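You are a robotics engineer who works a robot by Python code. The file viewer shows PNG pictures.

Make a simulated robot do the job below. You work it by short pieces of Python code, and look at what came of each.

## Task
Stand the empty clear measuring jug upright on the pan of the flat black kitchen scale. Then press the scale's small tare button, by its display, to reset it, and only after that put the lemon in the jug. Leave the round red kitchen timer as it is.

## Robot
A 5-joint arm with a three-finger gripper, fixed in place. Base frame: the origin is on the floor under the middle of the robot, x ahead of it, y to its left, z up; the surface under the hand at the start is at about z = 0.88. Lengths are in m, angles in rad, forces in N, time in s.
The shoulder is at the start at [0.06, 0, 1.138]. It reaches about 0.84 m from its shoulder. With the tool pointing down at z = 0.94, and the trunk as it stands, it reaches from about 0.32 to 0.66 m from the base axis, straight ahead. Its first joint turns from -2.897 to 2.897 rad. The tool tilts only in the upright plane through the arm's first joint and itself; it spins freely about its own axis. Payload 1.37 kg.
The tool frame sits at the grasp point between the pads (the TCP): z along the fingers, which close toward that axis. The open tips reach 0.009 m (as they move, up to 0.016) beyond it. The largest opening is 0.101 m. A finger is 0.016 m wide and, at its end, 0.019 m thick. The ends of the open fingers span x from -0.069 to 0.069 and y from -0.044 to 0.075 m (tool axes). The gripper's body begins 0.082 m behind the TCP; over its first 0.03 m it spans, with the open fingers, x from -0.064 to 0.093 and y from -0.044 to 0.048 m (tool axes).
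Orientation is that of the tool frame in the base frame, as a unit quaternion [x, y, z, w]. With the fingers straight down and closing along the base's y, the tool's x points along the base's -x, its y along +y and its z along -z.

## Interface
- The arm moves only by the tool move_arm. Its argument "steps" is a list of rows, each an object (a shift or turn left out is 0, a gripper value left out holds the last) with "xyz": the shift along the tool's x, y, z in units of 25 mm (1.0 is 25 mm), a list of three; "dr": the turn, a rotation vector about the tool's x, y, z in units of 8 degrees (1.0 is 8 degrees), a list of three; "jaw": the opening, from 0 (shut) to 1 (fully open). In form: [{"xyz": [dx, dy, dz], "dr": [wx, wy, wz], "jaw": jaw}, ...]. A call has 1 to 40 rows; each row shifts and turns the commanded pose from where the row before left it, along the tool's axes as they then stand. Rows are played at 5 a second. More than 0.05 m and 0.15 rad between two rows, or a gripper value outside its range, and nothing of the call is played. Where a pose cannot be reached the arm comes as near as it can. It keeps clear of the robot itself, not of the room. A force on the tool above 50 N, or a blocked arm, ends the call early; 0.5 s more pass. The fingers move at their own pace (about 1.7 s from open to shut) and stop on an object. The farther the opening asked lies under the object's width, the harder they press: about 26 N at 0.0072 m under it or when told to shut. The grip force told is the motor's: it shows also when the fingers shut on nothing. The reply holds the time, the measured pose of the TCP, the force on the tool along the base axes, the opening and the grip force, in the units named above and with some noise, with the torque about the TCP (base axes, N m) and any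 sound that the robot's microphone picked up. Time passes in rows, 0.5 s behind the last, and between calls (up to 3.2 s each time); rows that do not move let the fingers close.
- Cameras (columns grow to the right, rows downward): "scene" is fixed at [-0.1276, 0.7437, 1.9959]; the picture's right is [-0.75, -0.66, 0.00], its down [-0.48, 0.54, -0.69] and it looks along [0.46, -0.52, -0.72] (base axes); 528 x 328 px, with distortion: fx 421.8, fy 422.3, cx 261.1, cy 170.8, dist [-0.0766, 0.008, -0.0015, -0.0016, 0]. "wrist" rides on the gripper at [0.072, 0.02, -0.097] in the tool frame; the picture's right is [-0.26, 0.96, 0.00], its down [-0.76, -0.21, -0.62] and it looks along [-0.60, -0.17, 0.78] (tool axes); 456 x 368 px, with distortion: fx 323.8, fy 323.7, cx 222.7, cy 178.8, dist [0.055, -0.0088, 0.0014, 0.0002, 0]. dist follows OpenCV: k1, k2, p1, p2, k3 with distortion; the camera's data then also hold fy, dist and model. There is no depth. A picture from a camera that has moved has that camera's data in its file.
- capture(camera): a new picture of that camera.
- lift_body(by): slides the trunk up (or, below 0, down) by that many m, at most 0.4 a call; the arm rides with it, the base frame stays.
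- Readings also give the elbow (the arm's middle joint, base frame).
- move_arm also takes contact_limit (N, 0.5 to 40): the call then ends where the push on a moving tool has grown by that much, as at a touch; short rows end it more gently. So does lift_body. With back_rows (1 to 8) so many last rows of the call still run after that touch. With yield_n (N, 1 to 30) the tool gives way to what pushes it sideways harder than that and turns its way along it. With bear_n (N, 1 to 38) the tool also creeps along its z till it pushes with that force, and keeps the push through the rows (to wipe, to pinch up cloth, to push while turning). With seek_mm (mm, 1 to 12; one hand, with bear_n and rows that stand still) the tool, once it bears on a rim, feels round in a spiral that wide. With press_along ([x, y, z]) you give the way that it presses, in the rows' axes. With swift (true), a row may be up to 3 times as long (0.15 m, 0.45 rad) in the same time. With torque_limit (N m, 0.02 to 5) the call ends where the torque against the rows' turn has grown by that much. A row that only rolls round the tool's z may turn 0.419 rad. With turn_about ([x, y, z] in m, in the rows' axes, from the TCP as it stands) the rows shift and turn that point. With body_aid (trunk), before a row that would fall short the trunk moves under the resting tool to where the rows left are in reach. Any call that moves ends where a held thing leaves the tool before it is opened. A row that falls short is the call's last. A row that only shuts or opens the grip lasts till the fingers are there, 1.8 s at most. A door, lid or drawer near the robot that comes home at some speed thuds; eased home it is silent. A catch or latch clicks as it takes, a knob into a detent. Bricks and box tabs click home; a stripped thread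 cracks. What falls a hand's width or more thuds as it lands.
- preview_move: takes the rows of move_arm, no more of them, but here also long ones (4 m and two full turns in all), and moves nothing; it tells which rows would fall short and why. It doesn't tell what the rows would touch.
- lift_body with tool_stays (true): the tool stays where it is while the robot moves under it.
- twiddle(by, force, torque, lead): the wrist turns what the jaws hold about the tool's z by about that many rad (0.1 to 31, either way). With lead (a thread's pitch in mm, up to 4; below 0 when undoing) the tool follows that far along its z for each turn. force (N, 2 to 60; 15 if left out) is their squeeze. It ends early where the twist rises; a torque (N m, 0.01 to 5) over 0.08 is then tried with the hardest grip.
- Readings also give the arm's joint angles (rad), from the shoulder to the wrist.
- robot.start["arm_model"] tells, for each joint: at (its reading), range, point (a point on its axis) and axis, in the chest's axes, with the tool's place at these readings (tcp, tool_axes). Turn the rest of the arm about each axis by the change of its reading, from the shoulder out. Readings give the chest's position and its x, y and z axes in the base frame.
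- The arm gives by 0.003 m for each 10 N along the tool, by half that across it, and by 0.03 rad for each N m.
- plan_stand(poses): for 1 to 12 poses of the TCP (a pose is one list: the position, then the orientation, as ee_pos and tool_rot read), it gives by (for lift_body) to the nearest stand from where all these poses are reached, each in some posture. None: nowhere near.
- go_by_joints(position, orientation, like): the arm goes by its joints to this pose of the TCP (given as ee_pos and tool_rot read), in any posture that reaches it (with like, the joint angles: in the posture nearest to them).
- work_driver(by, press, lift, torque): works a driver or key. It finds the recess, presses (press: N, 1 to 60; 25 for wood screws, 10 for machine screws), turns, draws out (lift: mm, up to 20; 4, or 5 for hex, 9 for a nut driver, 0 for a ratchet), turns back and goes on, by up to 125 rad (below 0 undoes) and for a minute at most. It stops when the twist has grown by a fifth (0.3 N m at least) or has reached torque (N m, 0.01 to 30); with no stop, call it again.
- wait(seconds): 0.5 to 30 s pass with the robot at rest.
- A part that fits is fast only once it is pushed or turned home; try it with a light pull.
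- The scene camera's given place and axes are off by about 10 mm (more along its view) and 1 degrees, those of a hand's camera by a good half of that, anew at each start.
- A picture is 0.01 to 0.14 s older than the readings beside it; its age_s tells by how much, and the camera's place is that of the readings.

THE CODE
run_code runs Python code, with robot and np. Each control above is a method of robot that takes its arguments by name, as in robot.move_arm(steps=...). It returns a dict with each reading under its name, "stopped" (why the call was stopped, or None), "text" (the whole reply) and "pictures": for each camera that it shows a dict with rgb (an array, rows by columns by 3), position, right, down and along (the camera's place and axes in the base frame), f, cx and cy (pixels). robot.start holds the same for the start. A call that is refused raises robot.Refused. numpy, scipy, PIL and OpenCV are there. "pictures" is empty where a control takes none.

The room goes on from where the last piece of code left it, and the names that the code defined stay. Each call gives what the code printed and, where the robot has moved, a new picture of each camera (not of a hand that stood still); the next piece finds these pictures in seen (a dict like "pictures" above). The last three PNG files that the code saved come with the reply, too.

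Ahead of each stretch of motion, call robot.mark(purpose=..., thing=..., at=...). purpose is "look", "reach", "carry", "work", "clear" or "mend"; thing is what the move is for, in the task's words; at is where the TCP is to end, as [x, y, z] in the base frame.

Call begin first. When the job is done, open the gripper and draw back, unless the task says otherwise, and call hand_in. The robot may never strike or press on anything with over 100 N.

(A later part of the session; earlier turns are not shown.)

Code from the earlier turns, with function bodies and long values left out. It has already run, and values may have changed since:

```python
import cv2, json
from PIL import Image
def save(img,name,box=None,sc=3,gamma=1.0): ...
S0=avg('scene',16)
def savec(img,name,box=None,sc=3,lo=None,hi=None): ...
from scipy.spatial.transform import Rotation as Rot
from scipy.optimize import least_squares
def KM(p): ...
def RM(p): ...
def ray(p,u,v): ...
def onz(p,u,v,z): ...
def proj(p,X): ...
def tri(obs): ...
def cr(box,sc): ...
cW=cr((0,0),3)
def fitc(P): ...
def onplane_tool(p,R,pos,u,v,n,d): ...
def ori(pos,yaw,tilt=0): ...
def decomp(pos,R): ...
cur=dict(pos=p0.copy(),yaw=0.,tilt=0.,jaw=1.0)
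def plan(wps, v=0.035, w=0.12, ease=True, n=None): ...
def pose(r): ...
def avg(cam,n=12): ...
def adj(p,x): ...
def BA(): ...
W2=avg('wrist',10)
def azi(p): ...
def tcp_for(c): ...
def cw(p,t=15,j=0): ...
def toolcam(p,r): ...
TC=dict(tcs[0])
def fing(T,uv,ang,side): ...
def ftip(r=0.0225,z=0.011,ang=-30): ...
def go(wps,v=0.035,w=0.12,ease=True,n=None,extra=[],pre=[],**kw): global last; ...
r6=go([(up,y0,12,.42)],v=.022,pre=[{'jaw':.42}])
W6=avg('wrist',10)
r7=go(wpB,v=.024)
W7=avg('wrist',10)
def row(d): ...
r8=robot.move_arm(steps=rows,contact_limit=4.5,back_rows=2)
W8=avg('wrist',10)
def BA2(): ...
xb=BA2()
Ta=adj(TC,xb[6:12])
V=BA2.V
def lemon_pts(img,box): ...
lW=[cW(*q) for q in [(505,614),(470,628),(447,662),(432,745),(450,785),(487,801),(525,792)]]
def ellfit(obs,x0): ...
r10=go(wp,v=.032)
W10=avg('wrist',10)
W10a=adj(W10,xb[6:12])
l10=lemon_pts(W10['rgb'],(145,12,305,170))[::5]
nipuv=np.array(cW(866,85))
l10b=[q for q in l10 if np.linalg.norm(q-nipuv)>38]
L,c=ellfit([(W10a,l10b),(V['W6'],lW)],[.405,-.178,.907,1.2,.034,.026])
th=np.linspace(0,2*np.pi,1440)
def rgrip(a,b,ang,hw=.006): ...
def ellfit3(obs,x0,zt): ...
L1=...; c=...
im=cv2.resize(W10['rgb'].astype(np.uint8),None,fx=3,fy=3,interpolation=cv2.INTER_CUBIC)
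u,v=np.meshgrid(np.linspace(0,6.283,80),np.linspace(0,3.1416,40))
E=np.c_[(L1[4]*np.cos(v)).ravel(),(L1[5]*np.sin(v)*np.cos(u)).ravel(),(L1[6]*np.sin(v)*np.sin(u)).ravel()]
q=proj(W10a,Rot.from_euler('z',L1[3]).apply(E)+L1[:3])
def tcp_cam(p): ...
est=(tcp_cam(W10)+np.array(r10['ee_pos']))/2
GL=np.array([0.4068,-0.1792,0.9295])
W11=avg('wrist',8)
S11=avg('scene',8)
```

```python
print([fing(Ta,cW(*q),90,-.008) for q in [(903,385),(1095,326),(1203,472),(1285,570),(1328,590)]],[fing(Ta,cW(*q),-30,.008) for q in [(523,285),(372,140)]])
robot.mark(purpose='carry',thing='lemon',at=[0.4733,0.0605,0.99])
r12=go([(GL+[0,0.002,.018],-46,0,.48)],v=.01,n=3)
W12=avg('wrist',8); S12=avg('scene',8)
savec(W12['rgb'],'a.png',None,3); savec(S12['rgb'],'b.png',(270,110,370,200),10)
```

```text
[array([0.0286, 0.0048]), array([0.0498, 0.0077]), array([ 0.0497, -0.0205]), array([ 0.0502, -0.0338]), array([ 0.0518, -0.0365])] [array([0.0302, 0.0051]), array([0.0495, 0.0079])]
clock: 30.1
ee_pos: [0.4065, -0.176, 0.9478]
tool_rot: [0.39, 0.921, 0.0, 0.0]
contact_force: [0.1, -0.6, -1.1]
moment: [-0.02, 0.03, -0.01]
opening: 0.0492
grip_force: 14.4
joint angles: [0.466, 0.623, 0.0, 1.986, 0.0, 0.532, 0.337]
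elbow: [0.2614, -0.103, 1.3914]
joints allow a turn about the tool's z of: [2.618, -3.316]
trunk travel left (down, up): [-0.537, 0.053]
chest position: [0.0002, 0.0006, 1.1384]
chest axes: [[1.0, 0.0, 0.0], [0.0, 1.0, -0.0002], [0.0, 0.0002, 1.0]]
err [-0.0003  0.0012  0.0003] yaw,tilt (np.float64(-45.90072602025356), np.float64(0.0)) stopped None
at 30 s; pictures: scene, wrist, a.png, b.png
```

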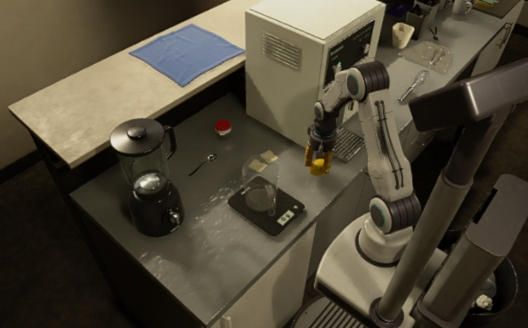

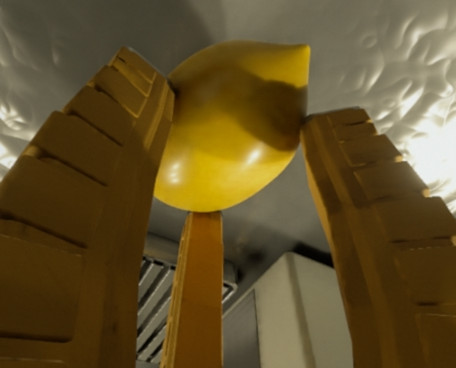

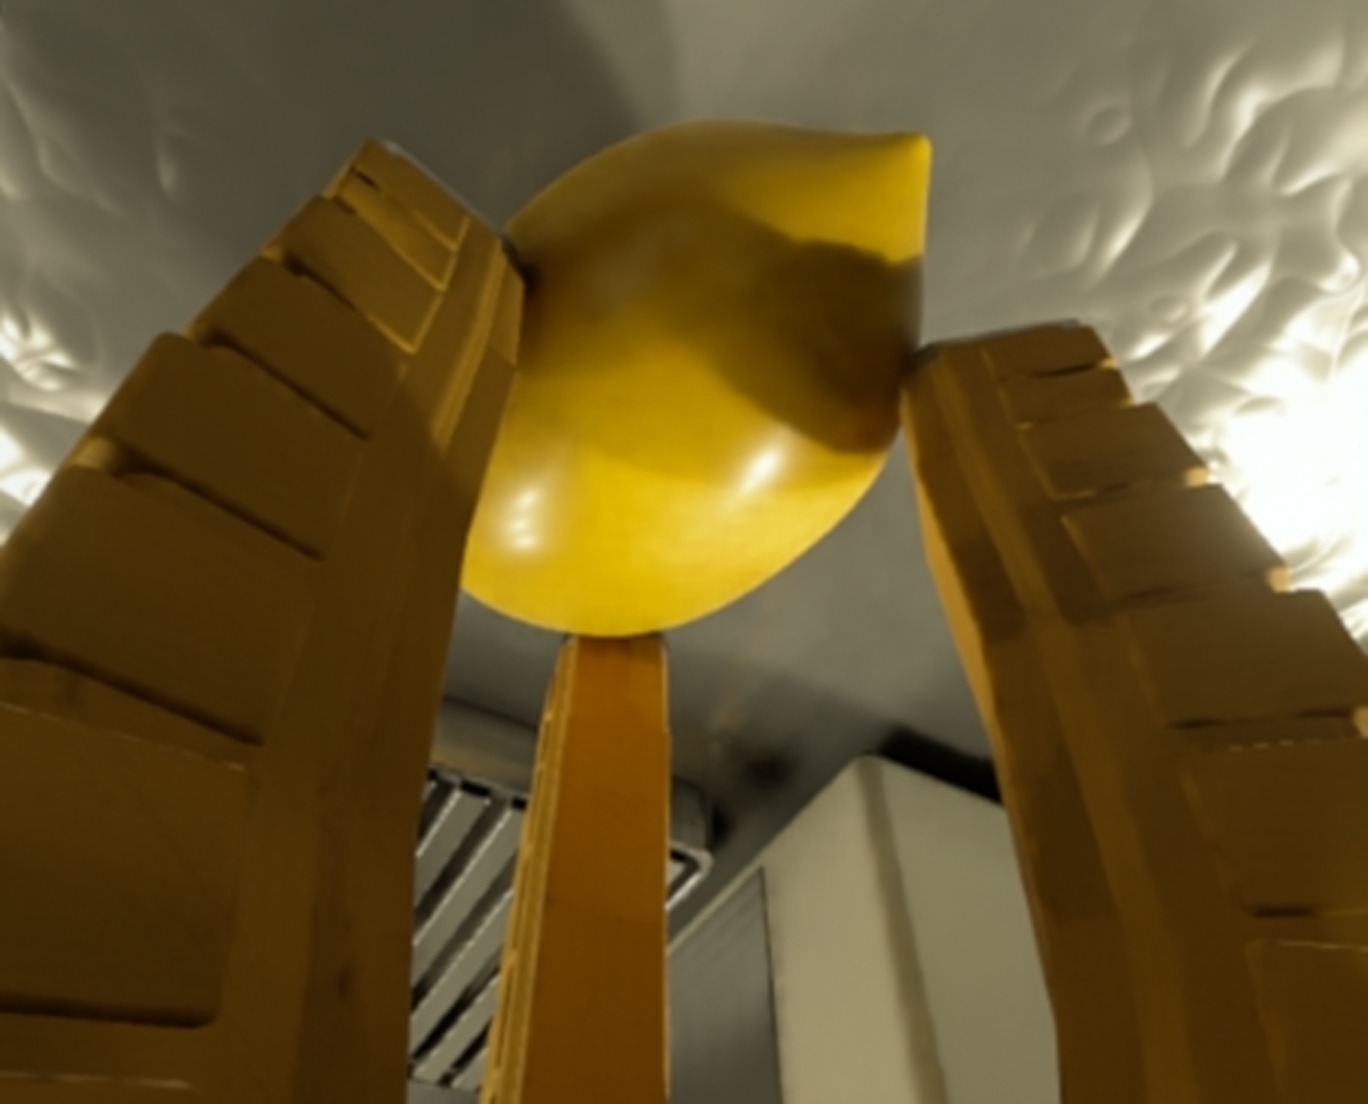

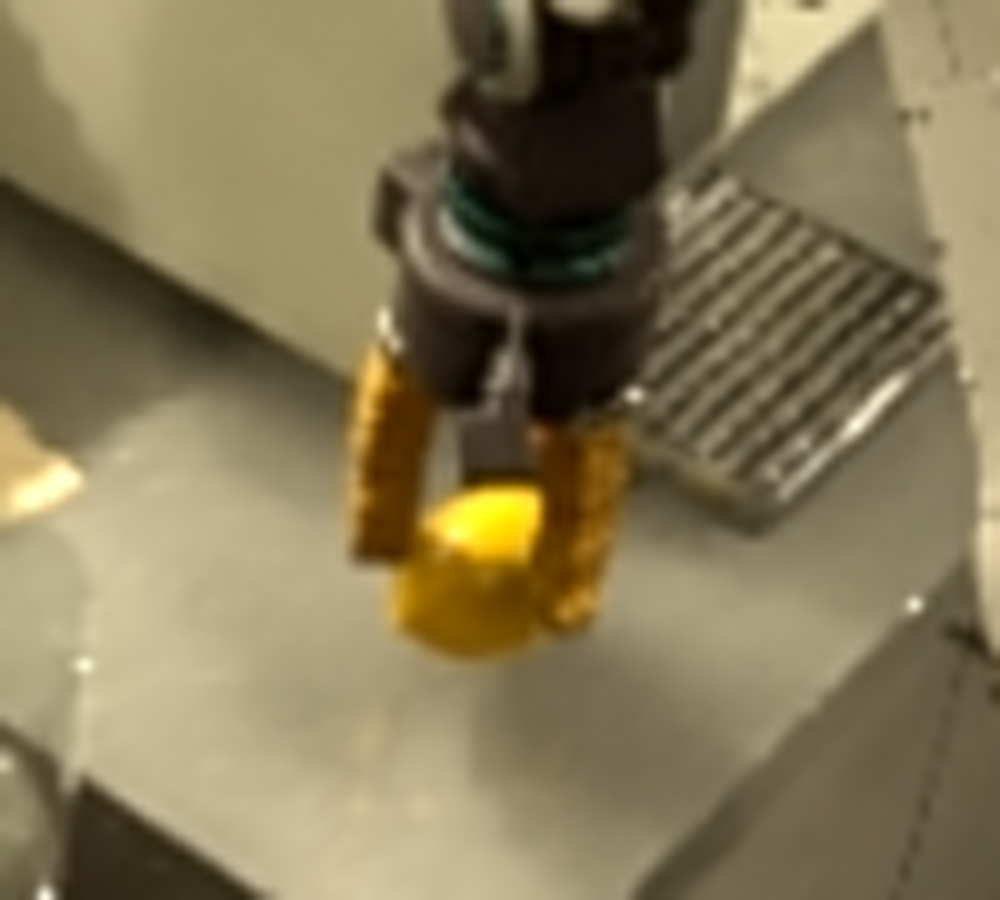

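```python
def lem(img):
    a=img[25:225,178:298]; m=np.clip(((a[...,0]-a[...,2])/(a[...,0]+1)-.3)/.5,0,1); m[188:]=0
    yy,xx=np.mgrid[:m.shape[0],:m.shape[1]]; return m.sum(),(m*xx).sum()/m.sum(),(m*yy).sum()/m.sum()
r=robot.wait(seconds=1.0); print(r['text'])
W13=avg('wrist',8)
for p in (W11,W12,W13): print(lem(p['rgb']))
```

```text
clock: 31.1
ee_pos: [0.406, -0.1763, 0.9476]
tool_rot: [0.39, 0.921, 0.0, -0.001]
contact_force: [0.1, -0.4, -1.3]
mean force: [-0.02, -0.29, -1.26]
moment: [0.01, -0.01, -0.01]
opening: 0.0492
grip_force: 14.3
joint angles: [0.468, 0.623, 0.0, 1.986, 0.0, 0.532, 0.335]
elbow: [0.2623, -0.0999, 1.3902]
trunk travel left (down, up): [-0.537, 0.053]
chest position: [0.0002, 0.0006, 1.1383]
chest axes: [[1.0, 0.0, 0.0], [0.0, 1.0, -0.0002], [0.0, 0.0002, 1.0]]
(np.float64(17759.114673639113), np.float64(56.35621775554911), np.float64(94.60515921700055))
(np.float64(17417.48593773228), np.float64(56.2029870459282), np.float64(95.19049245514955))
(np.float64(17435.027326610278), np.float64(56.2892100755146), np.float64(95.32213710937245))
at 31 s; pictures: scene, wrist
```

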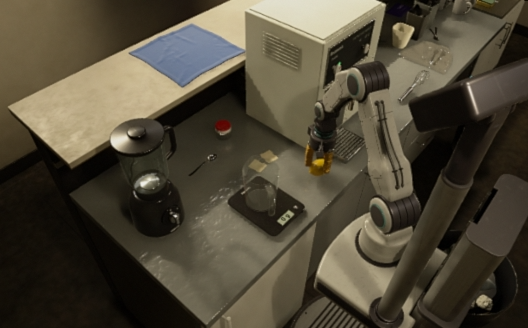

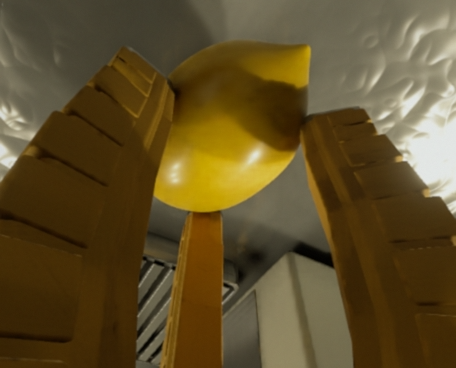

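```python
JC=np.array([0.4733,0.0605])
wp=[([0.42,-0.135,1.07],-38,0,.48),([0.452,-0.04,1.124],-16,0,.48),([0.471,0.045,1.118],4,0,.48),([*JC,1.09],6,0,.48)]
rows,P=plan(wp,v=.028); print(robot.preview_move(steps=rows)['text'])
robot.mark(purpose='carry',thing='lemon',at=[*JC.tolist(),0.98])
r14=go(wp,v=.028)
W14=avg('wrist',12); S14=avg('scene',12); print(tcp_cam(W14),lem(W14['rgb']))
savec(W14['rgb'],'a.png',None,3); savec(S14['rgb'],'b.png',(215,105,325,245),8)
```

```text
every row is in reach
clock: 35.3
ee_pos: [0.4732, 0.0614, 1.0906]
tool_rot: [-0.05, 0.999, 0.0, 0.0]
contact_force: [0.0, 0.1, -1.6]
moment: [0.01, 0.01, 0.0]
opening: 0.0492
grip_force: 14.5
joint angles: [-0.147, 0.435, 0.0, 1.672, 0.0, 1.037, 0.045]
elbow: [0.2339, 0.0267, 1.4302]
joints allow a turn about the tool's z of: [2.967, -2.967]
trunk travel left (down, up): [-0.537, 0.053]
chest position: [-0.0005, 0.0006, 1.138]
chest axes: [[1.0, 0.0, 0.0], [0.0, 1.0, -0.0009], [0.0, 0.0009, 1.0]]
err [-0.0001  0.0009  0.0006] yaw,tilt (np.float64(5.730531448675366), np.float64(0.0)) stopped None
[0.4716 0.0615 1.0911] (np.float64(17583.22900490628), np.float64(57.2574772215725), np.float64(94.30651382391008))
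at 35 s; pictures: scene, wrist, a.png, b.png
```

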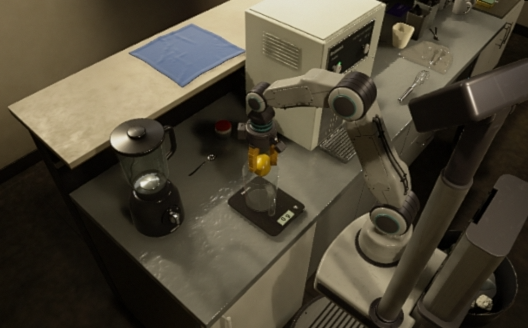

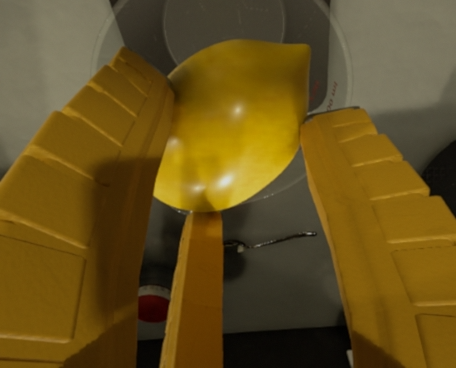

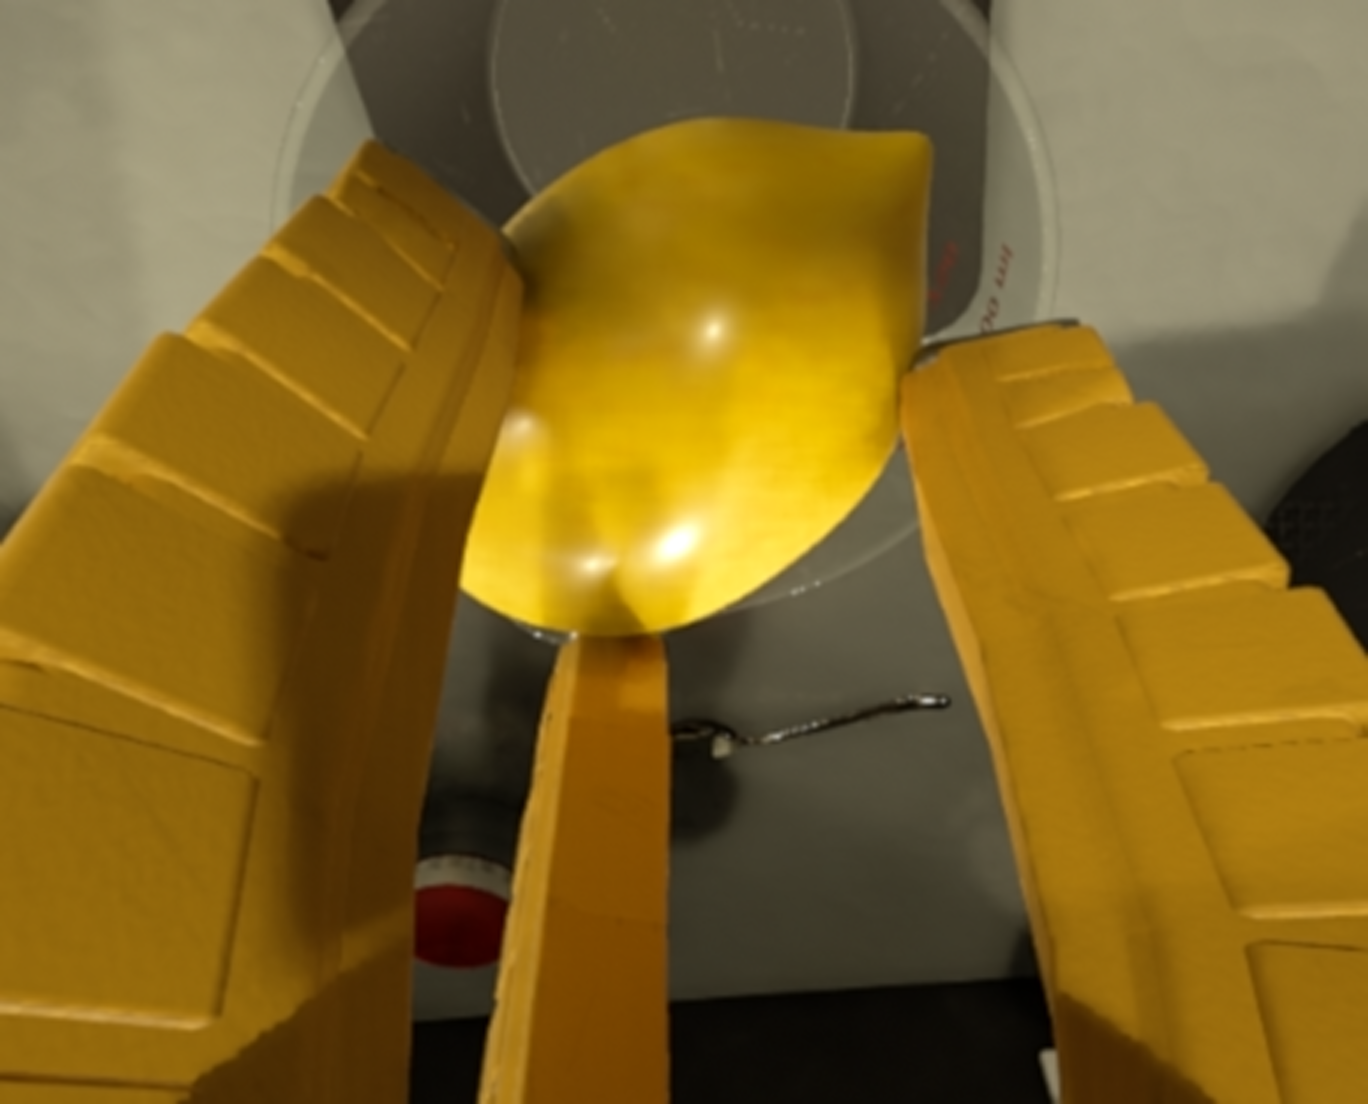

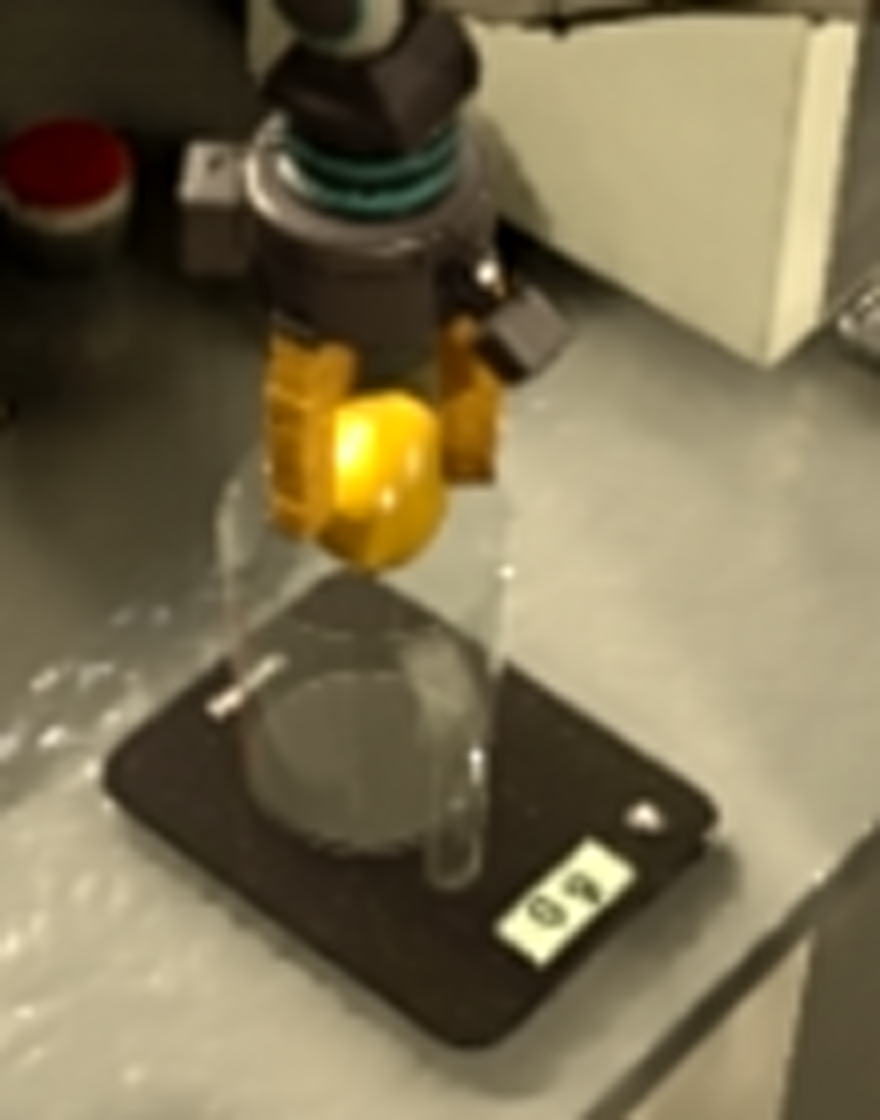

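```python
W14a=adj(W14,xb[6:12])
rimI=[cW(*q) for q in [(290,205),(297,140),(325,75),(375,10),(950,8),(1000,75),(1030,150),(1043,230),(1039,300)]]
rimO=[cW(*q) for q in [(274,215),(281,140),(308,75),(355,10),(968,8),(1017,75),(1046,150),(1059,230),(1056,300)]]
b14=[cW(*q) for q in [(500,8),(489,70),(500,140),(530,193),(845,8),(857,70),(850,120)]]
t14=tcp_cam(W14)
for z in [1.039,1.043,1.047]:
    for nm,qs in (('in',rimI),('out',rimO)):
        c,r_,e=fitc([onz(W14a,*q,z) for q in qs]); print(z,nm,c,c-t14[:2],round(r_,4),round(e,4))
c,r_,e=fitc([onz(W14a,*q,.900) for q in b14]); print('base',c,c-t14[:2],r_)
```

```text
1.039 in [0.4724 0.0594] [ 0.0009 -0.0021] 0.0586 0.0002
1.039 out [0.4738 0.0591] [ 0.0023 -0.0023] 0.0613 0.0002
1.043 in [0.4705 0.0598] [-0.0011 -0.0017] 0.057 0.0002
1.043 out [0.4719 0.0595] [ 0.0003 -0.0019] 0.0596 0.0002
1.047 in [0.4686 0.0602] [-0.003  -0.0013] 0.0554 0.0002
1.047 out [0.4699 0.0599] [-0.0017 -0.0015] 0.0579 0.0002
base [0.4724 0.0598] [ 0.0009 -0.0017] 0.04903683403007497
at 35 s; pictures: none, as the robot has not moved
```

```python
JC2=JC+[0.0005,-0.0018]
r15=go([([*JC2,1.015],6,0,.48)],v=.016)
W15=avg('wrist',12); S15=avg('scene',8); print(tcp_cam(W15),lem(W15['rgb']))
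savec(W15['rgb'],'a.png',None,3); savec(S15['rgb'],'b.png',(215,105,325,245),8)
```

```text
clock: 37.9
ee_pos: [0.4743, 0.0614, 1.0156]
tool_rot: [-0.049, 0.999, 0.0, 0.0]
contact_force: [-1.1, -0.2, -1.6]
moment: [-0.02, 0.03, -0.03]
opening: 0.0492
grip_force: 13.8
joint angles: [-0.143, 0.548, 0.0, 1.791, 0.0, 0.803, 0.044]
elbow: [0.2635, 0.0264, 1.407]
joints allow a turn about the tool's z of: [2.967, -2.967]
trunk travel left (down, up): [-0.537, 0.053]
chest position: [-0.0003, 0.0006, 1.138]
chest axes: [[1.0, 0.0, -0.0001], [0.0, 1.0, -0.0009], [0.0001, 0.0009, 1.0]]
err [0.0005 0.0027 0.0006] yaw,tilt (np.float64(5.616106125077528), np.float64(0.0)) stopped None
[0.4753 0.0603 1.0157] (np.float64(17893.19230624591), np.float64(57.15950646693936), np.float64(94.17833687481216))
at 38 s; pictures: scene, wrist, a.png, b.png
```

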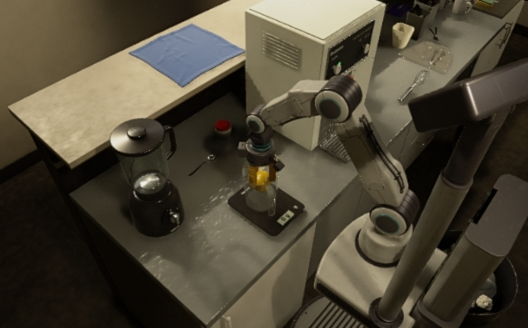

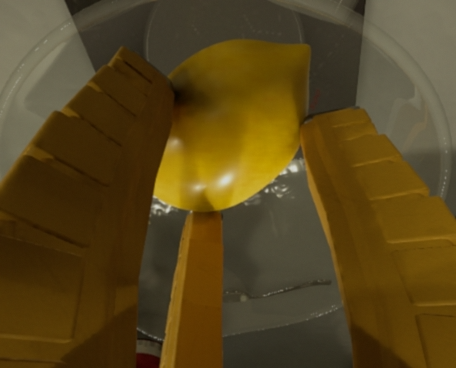

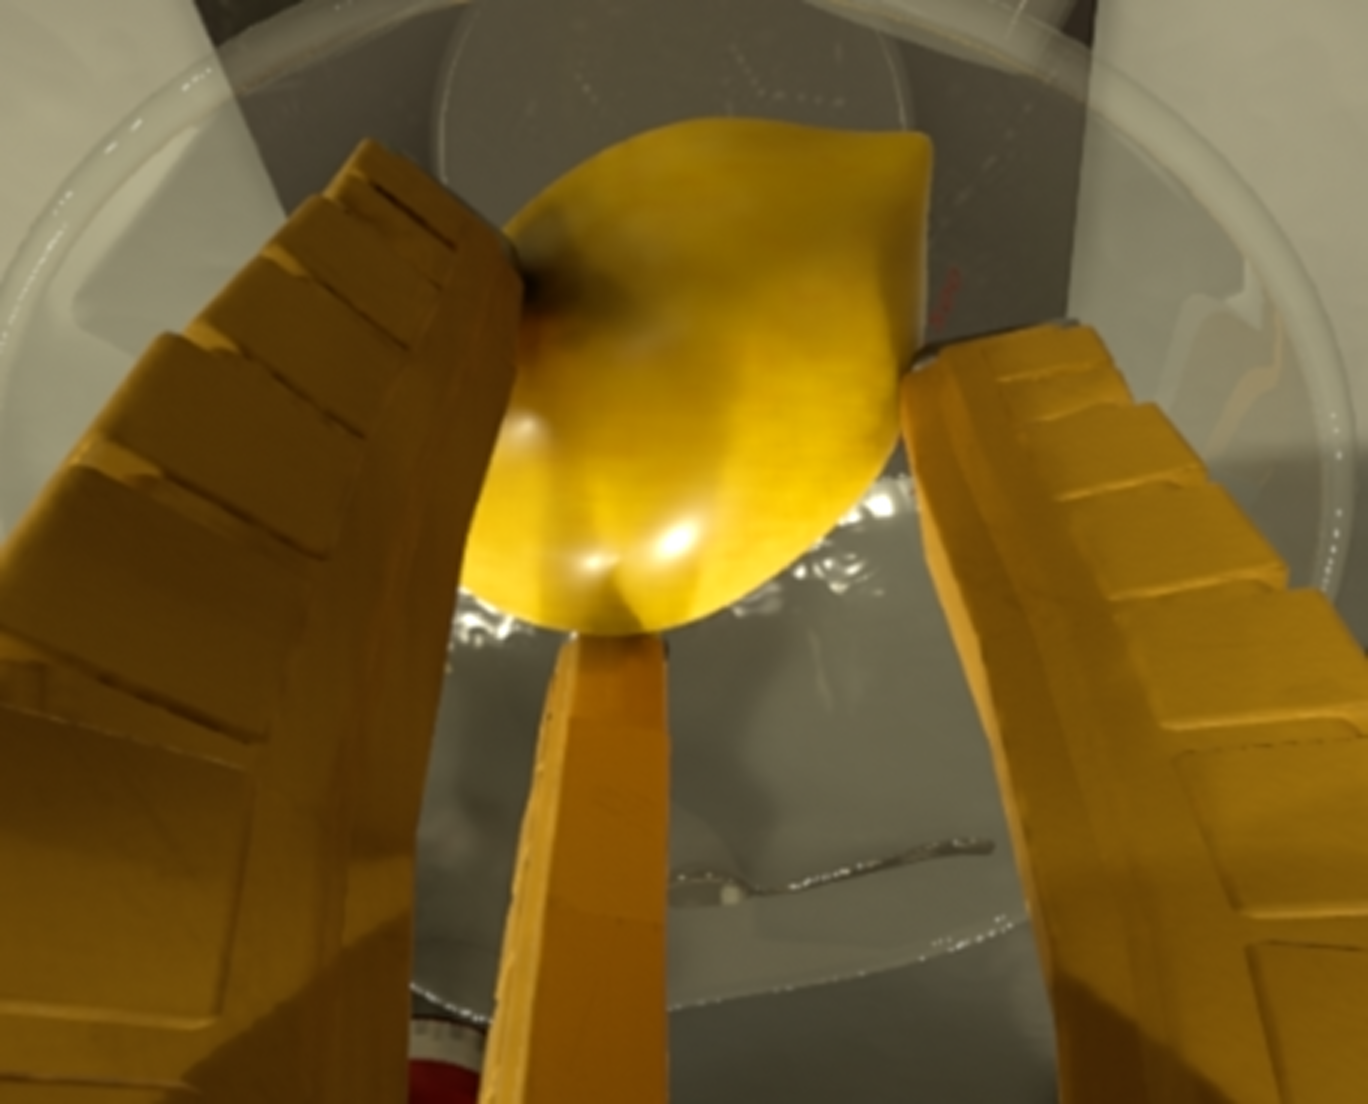

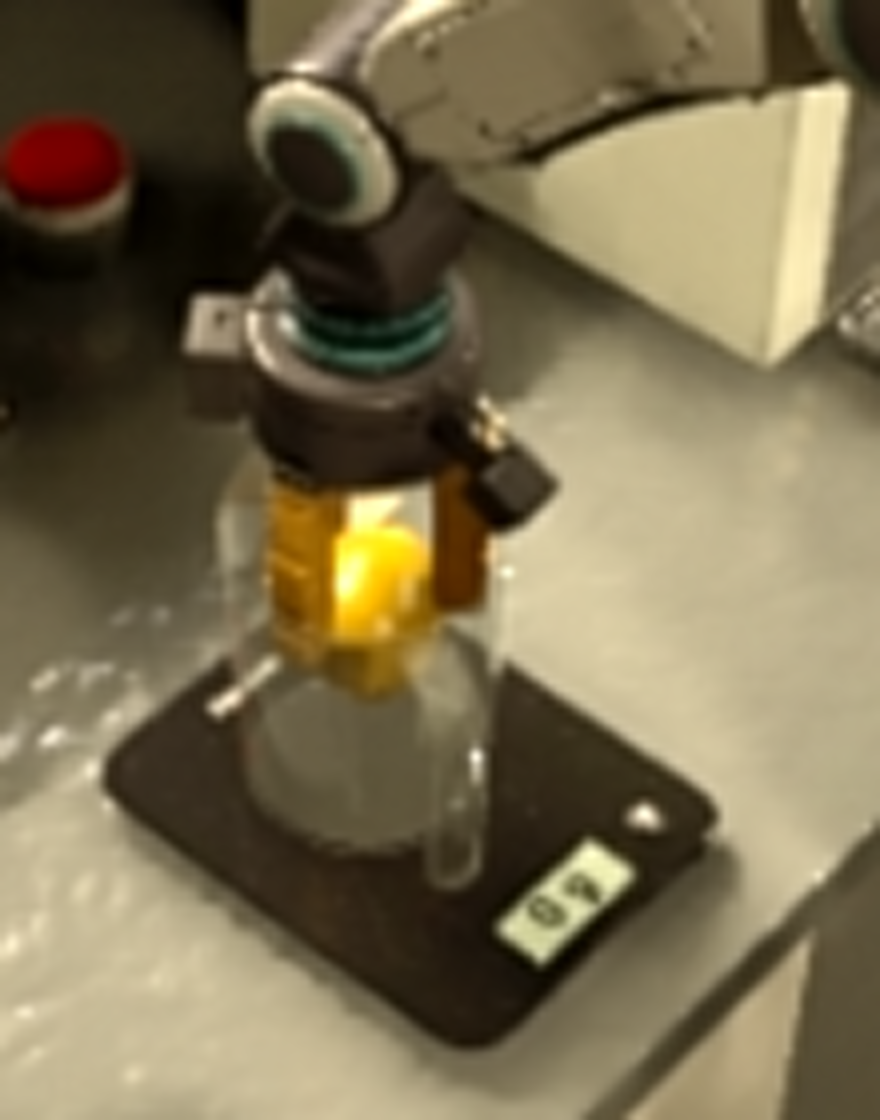

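```python
W15a=adj(W15,xb[6:12]); t15=tcp_cam(W15)
rimI5=[cW(*q) for q in [(8,400),(45,300),(110,200),(200,115),(1090,105),(1190,190),(1265,290),(1308,400),(1322,490),(1312,570)]]
b15=[cW(*q) for q in [(465,20),(440,80),(431,150),(885,20),(906,70),(915,120)]]
for z in [1.039,1.041,1.043,1.045]:
    c,r_,e=fitc([onz(W15a,*q,z) for q in rimI5]); c4,r4_,e4=fitc([onz(W14a,*q,z) for q in rimI]); print(z,c,c-t15[:2],round(r_,4),round(e,4),'| W14',c4,round(r4_,4))
c,r_,e=fitc([onz(W15a,*q,.900) for q in b15]); print('base',c,c-t15[:2],r_)
```

```text
1.039 [0.4759 0.0589] [ 0.0006 -0.0014] 0.0595 0.0001 | W14 [0.4724 0.0594] 0.0586
1.041 [0.4738 0.0593] [-0.0014 -0.001 ] 0.0578 0.0001 | W14 [0.4715 0.0596] 0.0578
1.043 [0.4718 0.0597] [-0.0034 -0.0006] 0.056 0.0001 | W14 [0.4705 0.0598] 0.057
1.045 [0.4698 0.0601] [-0.0054 -0.0002] 0.0543 0.0001 | W14 [0.4695 0.06  ] 0.0562
base [0.4749 0.0595] [-0.0003 -0.0008] 0.050255855635343655
at 38 s; pictures: none, as the robot has not moved
```

```python
JC3=JC2+[-0.0007,-0.001]
r16=go([([*JC3,0.977],6,0,.48)],v=.0048,ease=False,contact_limit=3.0)
W16=avg('wrist',12); S16=avg('scene',8); print(tcp_cam(W16),lem(W16['rgb']))
savec(W16['rgb'],'a.png',None,3); savec(S16['rgb'],'b.png',(215,105,325,245),8)
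```

```text
clock: 39.9
ee_pos: [0.4749, 0.0593, 0.9774]
tool_rot: [-0.05, 0.999, 0.0, 0.0]
contact_force: [0.0, -0.4, -1.6]
moment: [0.01, -0.02, 0.0]
opening: 0.0492
grip_force: 13.6
joint angles: [-0.138, 0.614, 0.0, 1.838, 0.0, 0.689, 0.038]
elbow: [0.2806, 0.0289, 1.3949]
joints allow a turn about the tool's z of: [2.967, -2.967]
trunk travel left (down, up): [-0.537, 0.053]
chest position: [-0.0003, 0.0006, 1.138]
chest axes: [[1.0, 0.0, -0.0002], [0.0, 1.0, -0.0009], [0.0002, 0.0009, 1.0]]
err [0.0018 0.0016 0.0004] yaw,tilt (np.float64(5.730531448675366), np.float64(0.0)) stopped None
[0.4735 0.0583 0.9775] (np.float64(16489.729481761526), np.float64(56.868176844585676), np.float64(98.06939372282011))
at 40 s; pictures: scene, wrist, a.png, b.png
```

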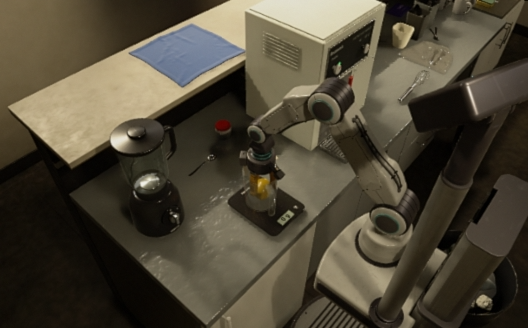

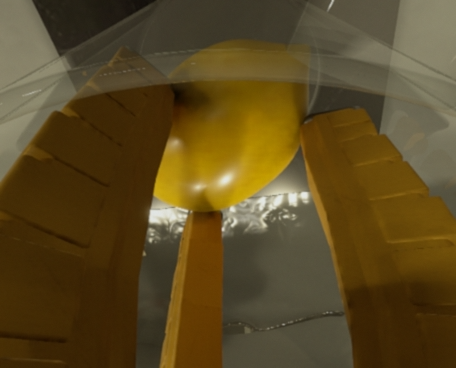

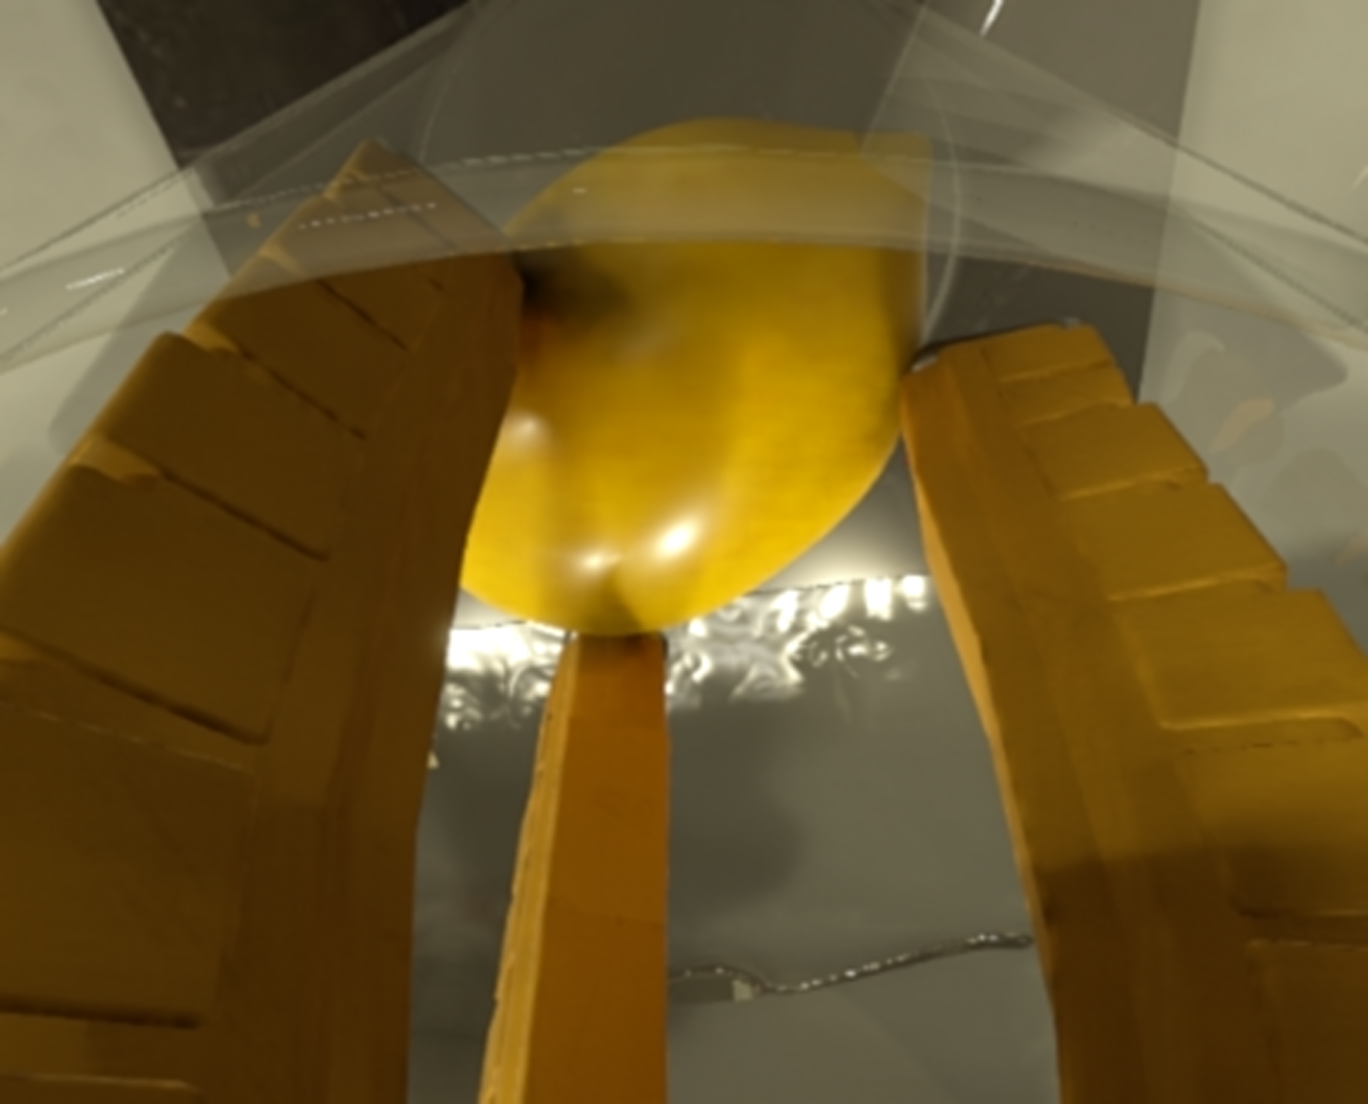

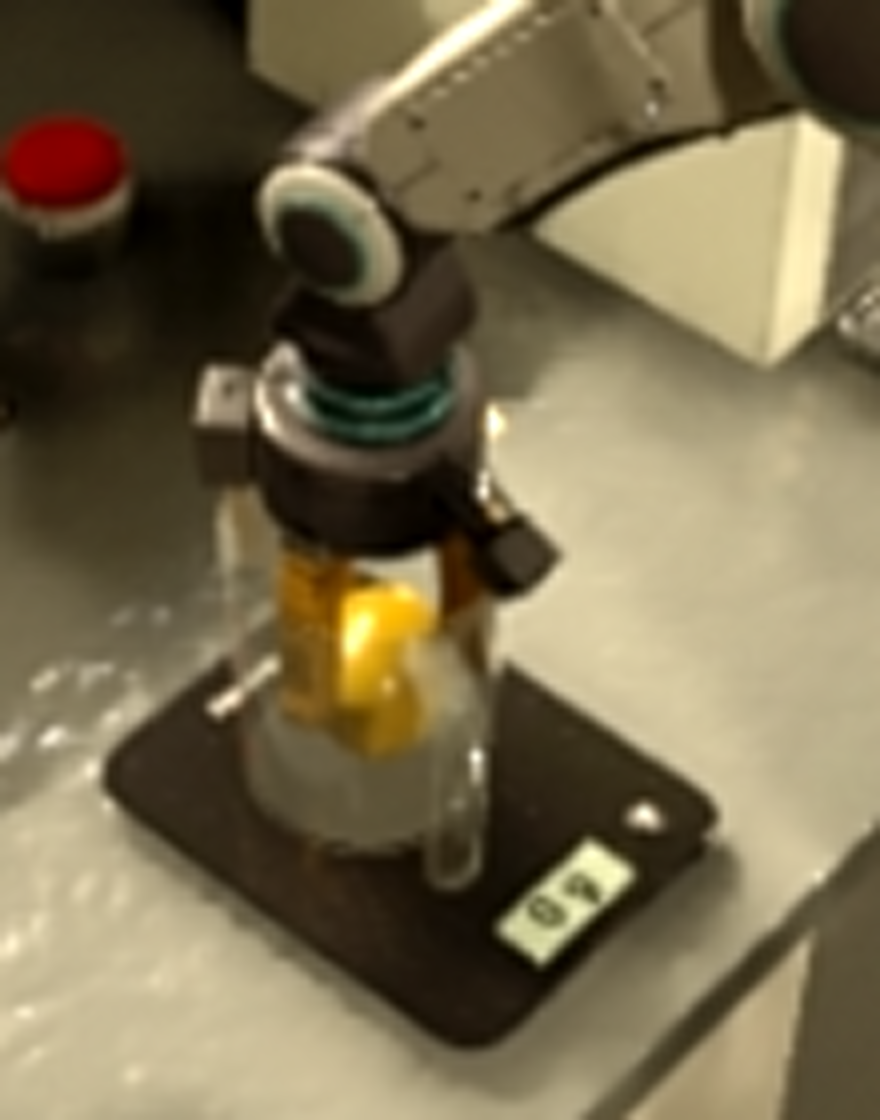

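```python
robot.mark(purpose='clear',thing='lemon',at=[0.44,0.06,1.17])
r17=robot.move_arm(steps=[{'jaw':.56}]); cur['jaw']=.56; print(r17['text'])
W17=avg('wrist',6); S17=avg('scene',8)
savec(W17['rgb'],'a.png',None,2); savec(S17['rgb'],'b.png',(215,105,325,245),8)
```

```text
clock: 40.8
ee_pos: [0.4755, 0.0593, 0.978]
tool_rot: [-0.049, 0.999, 0.0, 0.0]
contact_force: [1.2, 0.2, 0.8]
mean force: [-0.06, 0.15, -0.55]
moment: [0.02, -0.03, -0.01]
opening: 0.0552
grip_force: 2.4
joint angles: [-0.14, 0.616, 0.0, 1.838, 0.0, 0.689, 0.04]
elbow: [0.2806, 0.0289, 1.3949]
joints allow a turn about the tool's z of: [2.967, -2.967]
trunk travel left (down, up): [-0.537, 0.053]
chest position: [-0.0004, 0.0006, 1.1381]
chest axes: [[1.0, 0.0, -0.0001], [0.0, 1.0, -0.0009], [0.0001, 0.0009, 1.0]]
at 41 s; pictures: scene, wrist, a.png, b.png
```

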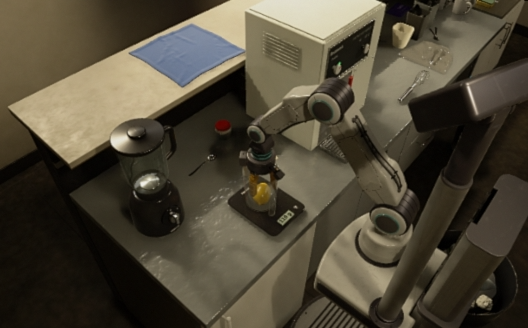

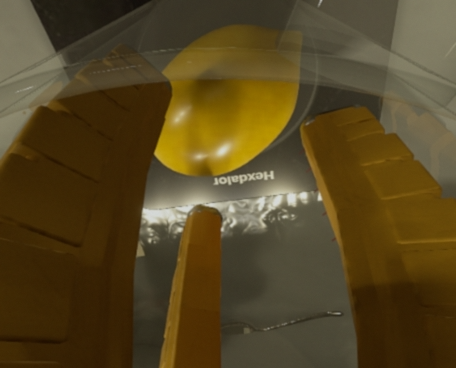

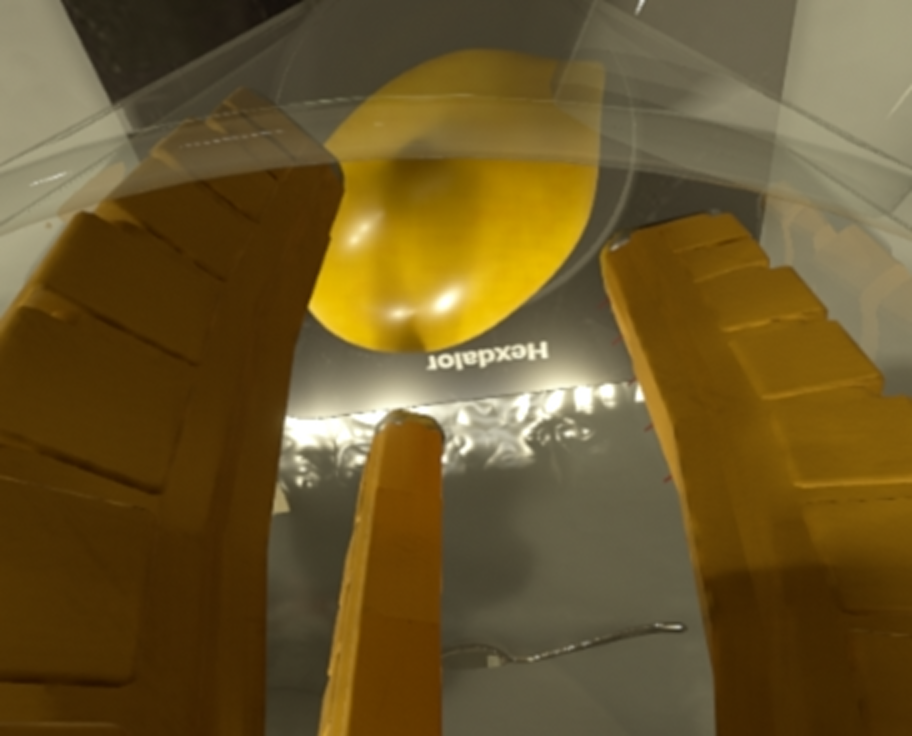

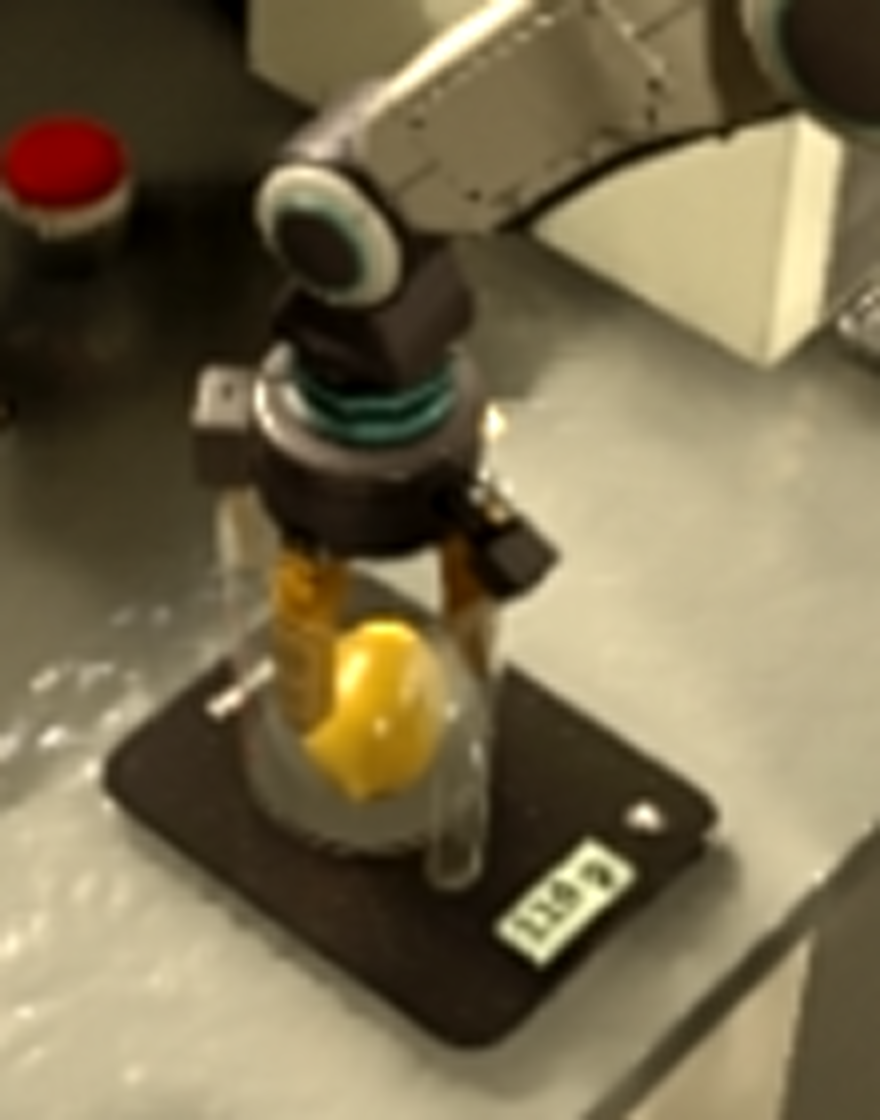

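```python
robot.mark(purpose='clear',thing='lemon',at=[0.44,0.055,1.19])
r18=go([([*JC3,1.085],6,0,.56),([0.44,0.055,1.19],6,0,1.0)],v=.024)
W18=avg('wrist',6); S18=avg('scene',12)
savec(W18['rgb'],'a.png',None,2); savec(S18['rgb'],'b.png',(205,105,325,245),8)
savec(np.hstack([S0['rgb'][100:280,100:380],S18['rgb'][100:280,100:380]]),'c.png',None,3)
```

```text
clock: 44.4
ee_pos: [0.4414, 0.0559, 1.1916]
tool_rot: [-0.05, 0.999, -0.001, 0.003]
contact_force: [0.6, 0.5, 0.3]
moment: [-0.04, -0.03, -0.02]
opening: 0.0988
grip_force: 0.0
joint angles: [-0.141, 0.258, 0.0, 1.557, 0.0, 1.321, 0.042]
elbow: [0.1772, 0.0164, 1.4585]
joints allow a turn about the tool's z of: [2.967, -2.967]
trunk travel left (down, up): [-0.537, 0.053]
chest position: [-0.0007, 0.0005, 1.1381]
chest axes: [[1.0, 0.0, 0.0002], [0.0, 1.0, -0.0008], [-0.0002, 0.0008, 1.0]]
err [0.0014 0.0009 0.0016] yaw,tilt (np.float64(5.730964982599338), np.float64(0.33109964004185416)) stopped None
at 44 s; pictures: scene, wrist, a.png, b.png, c.png
```

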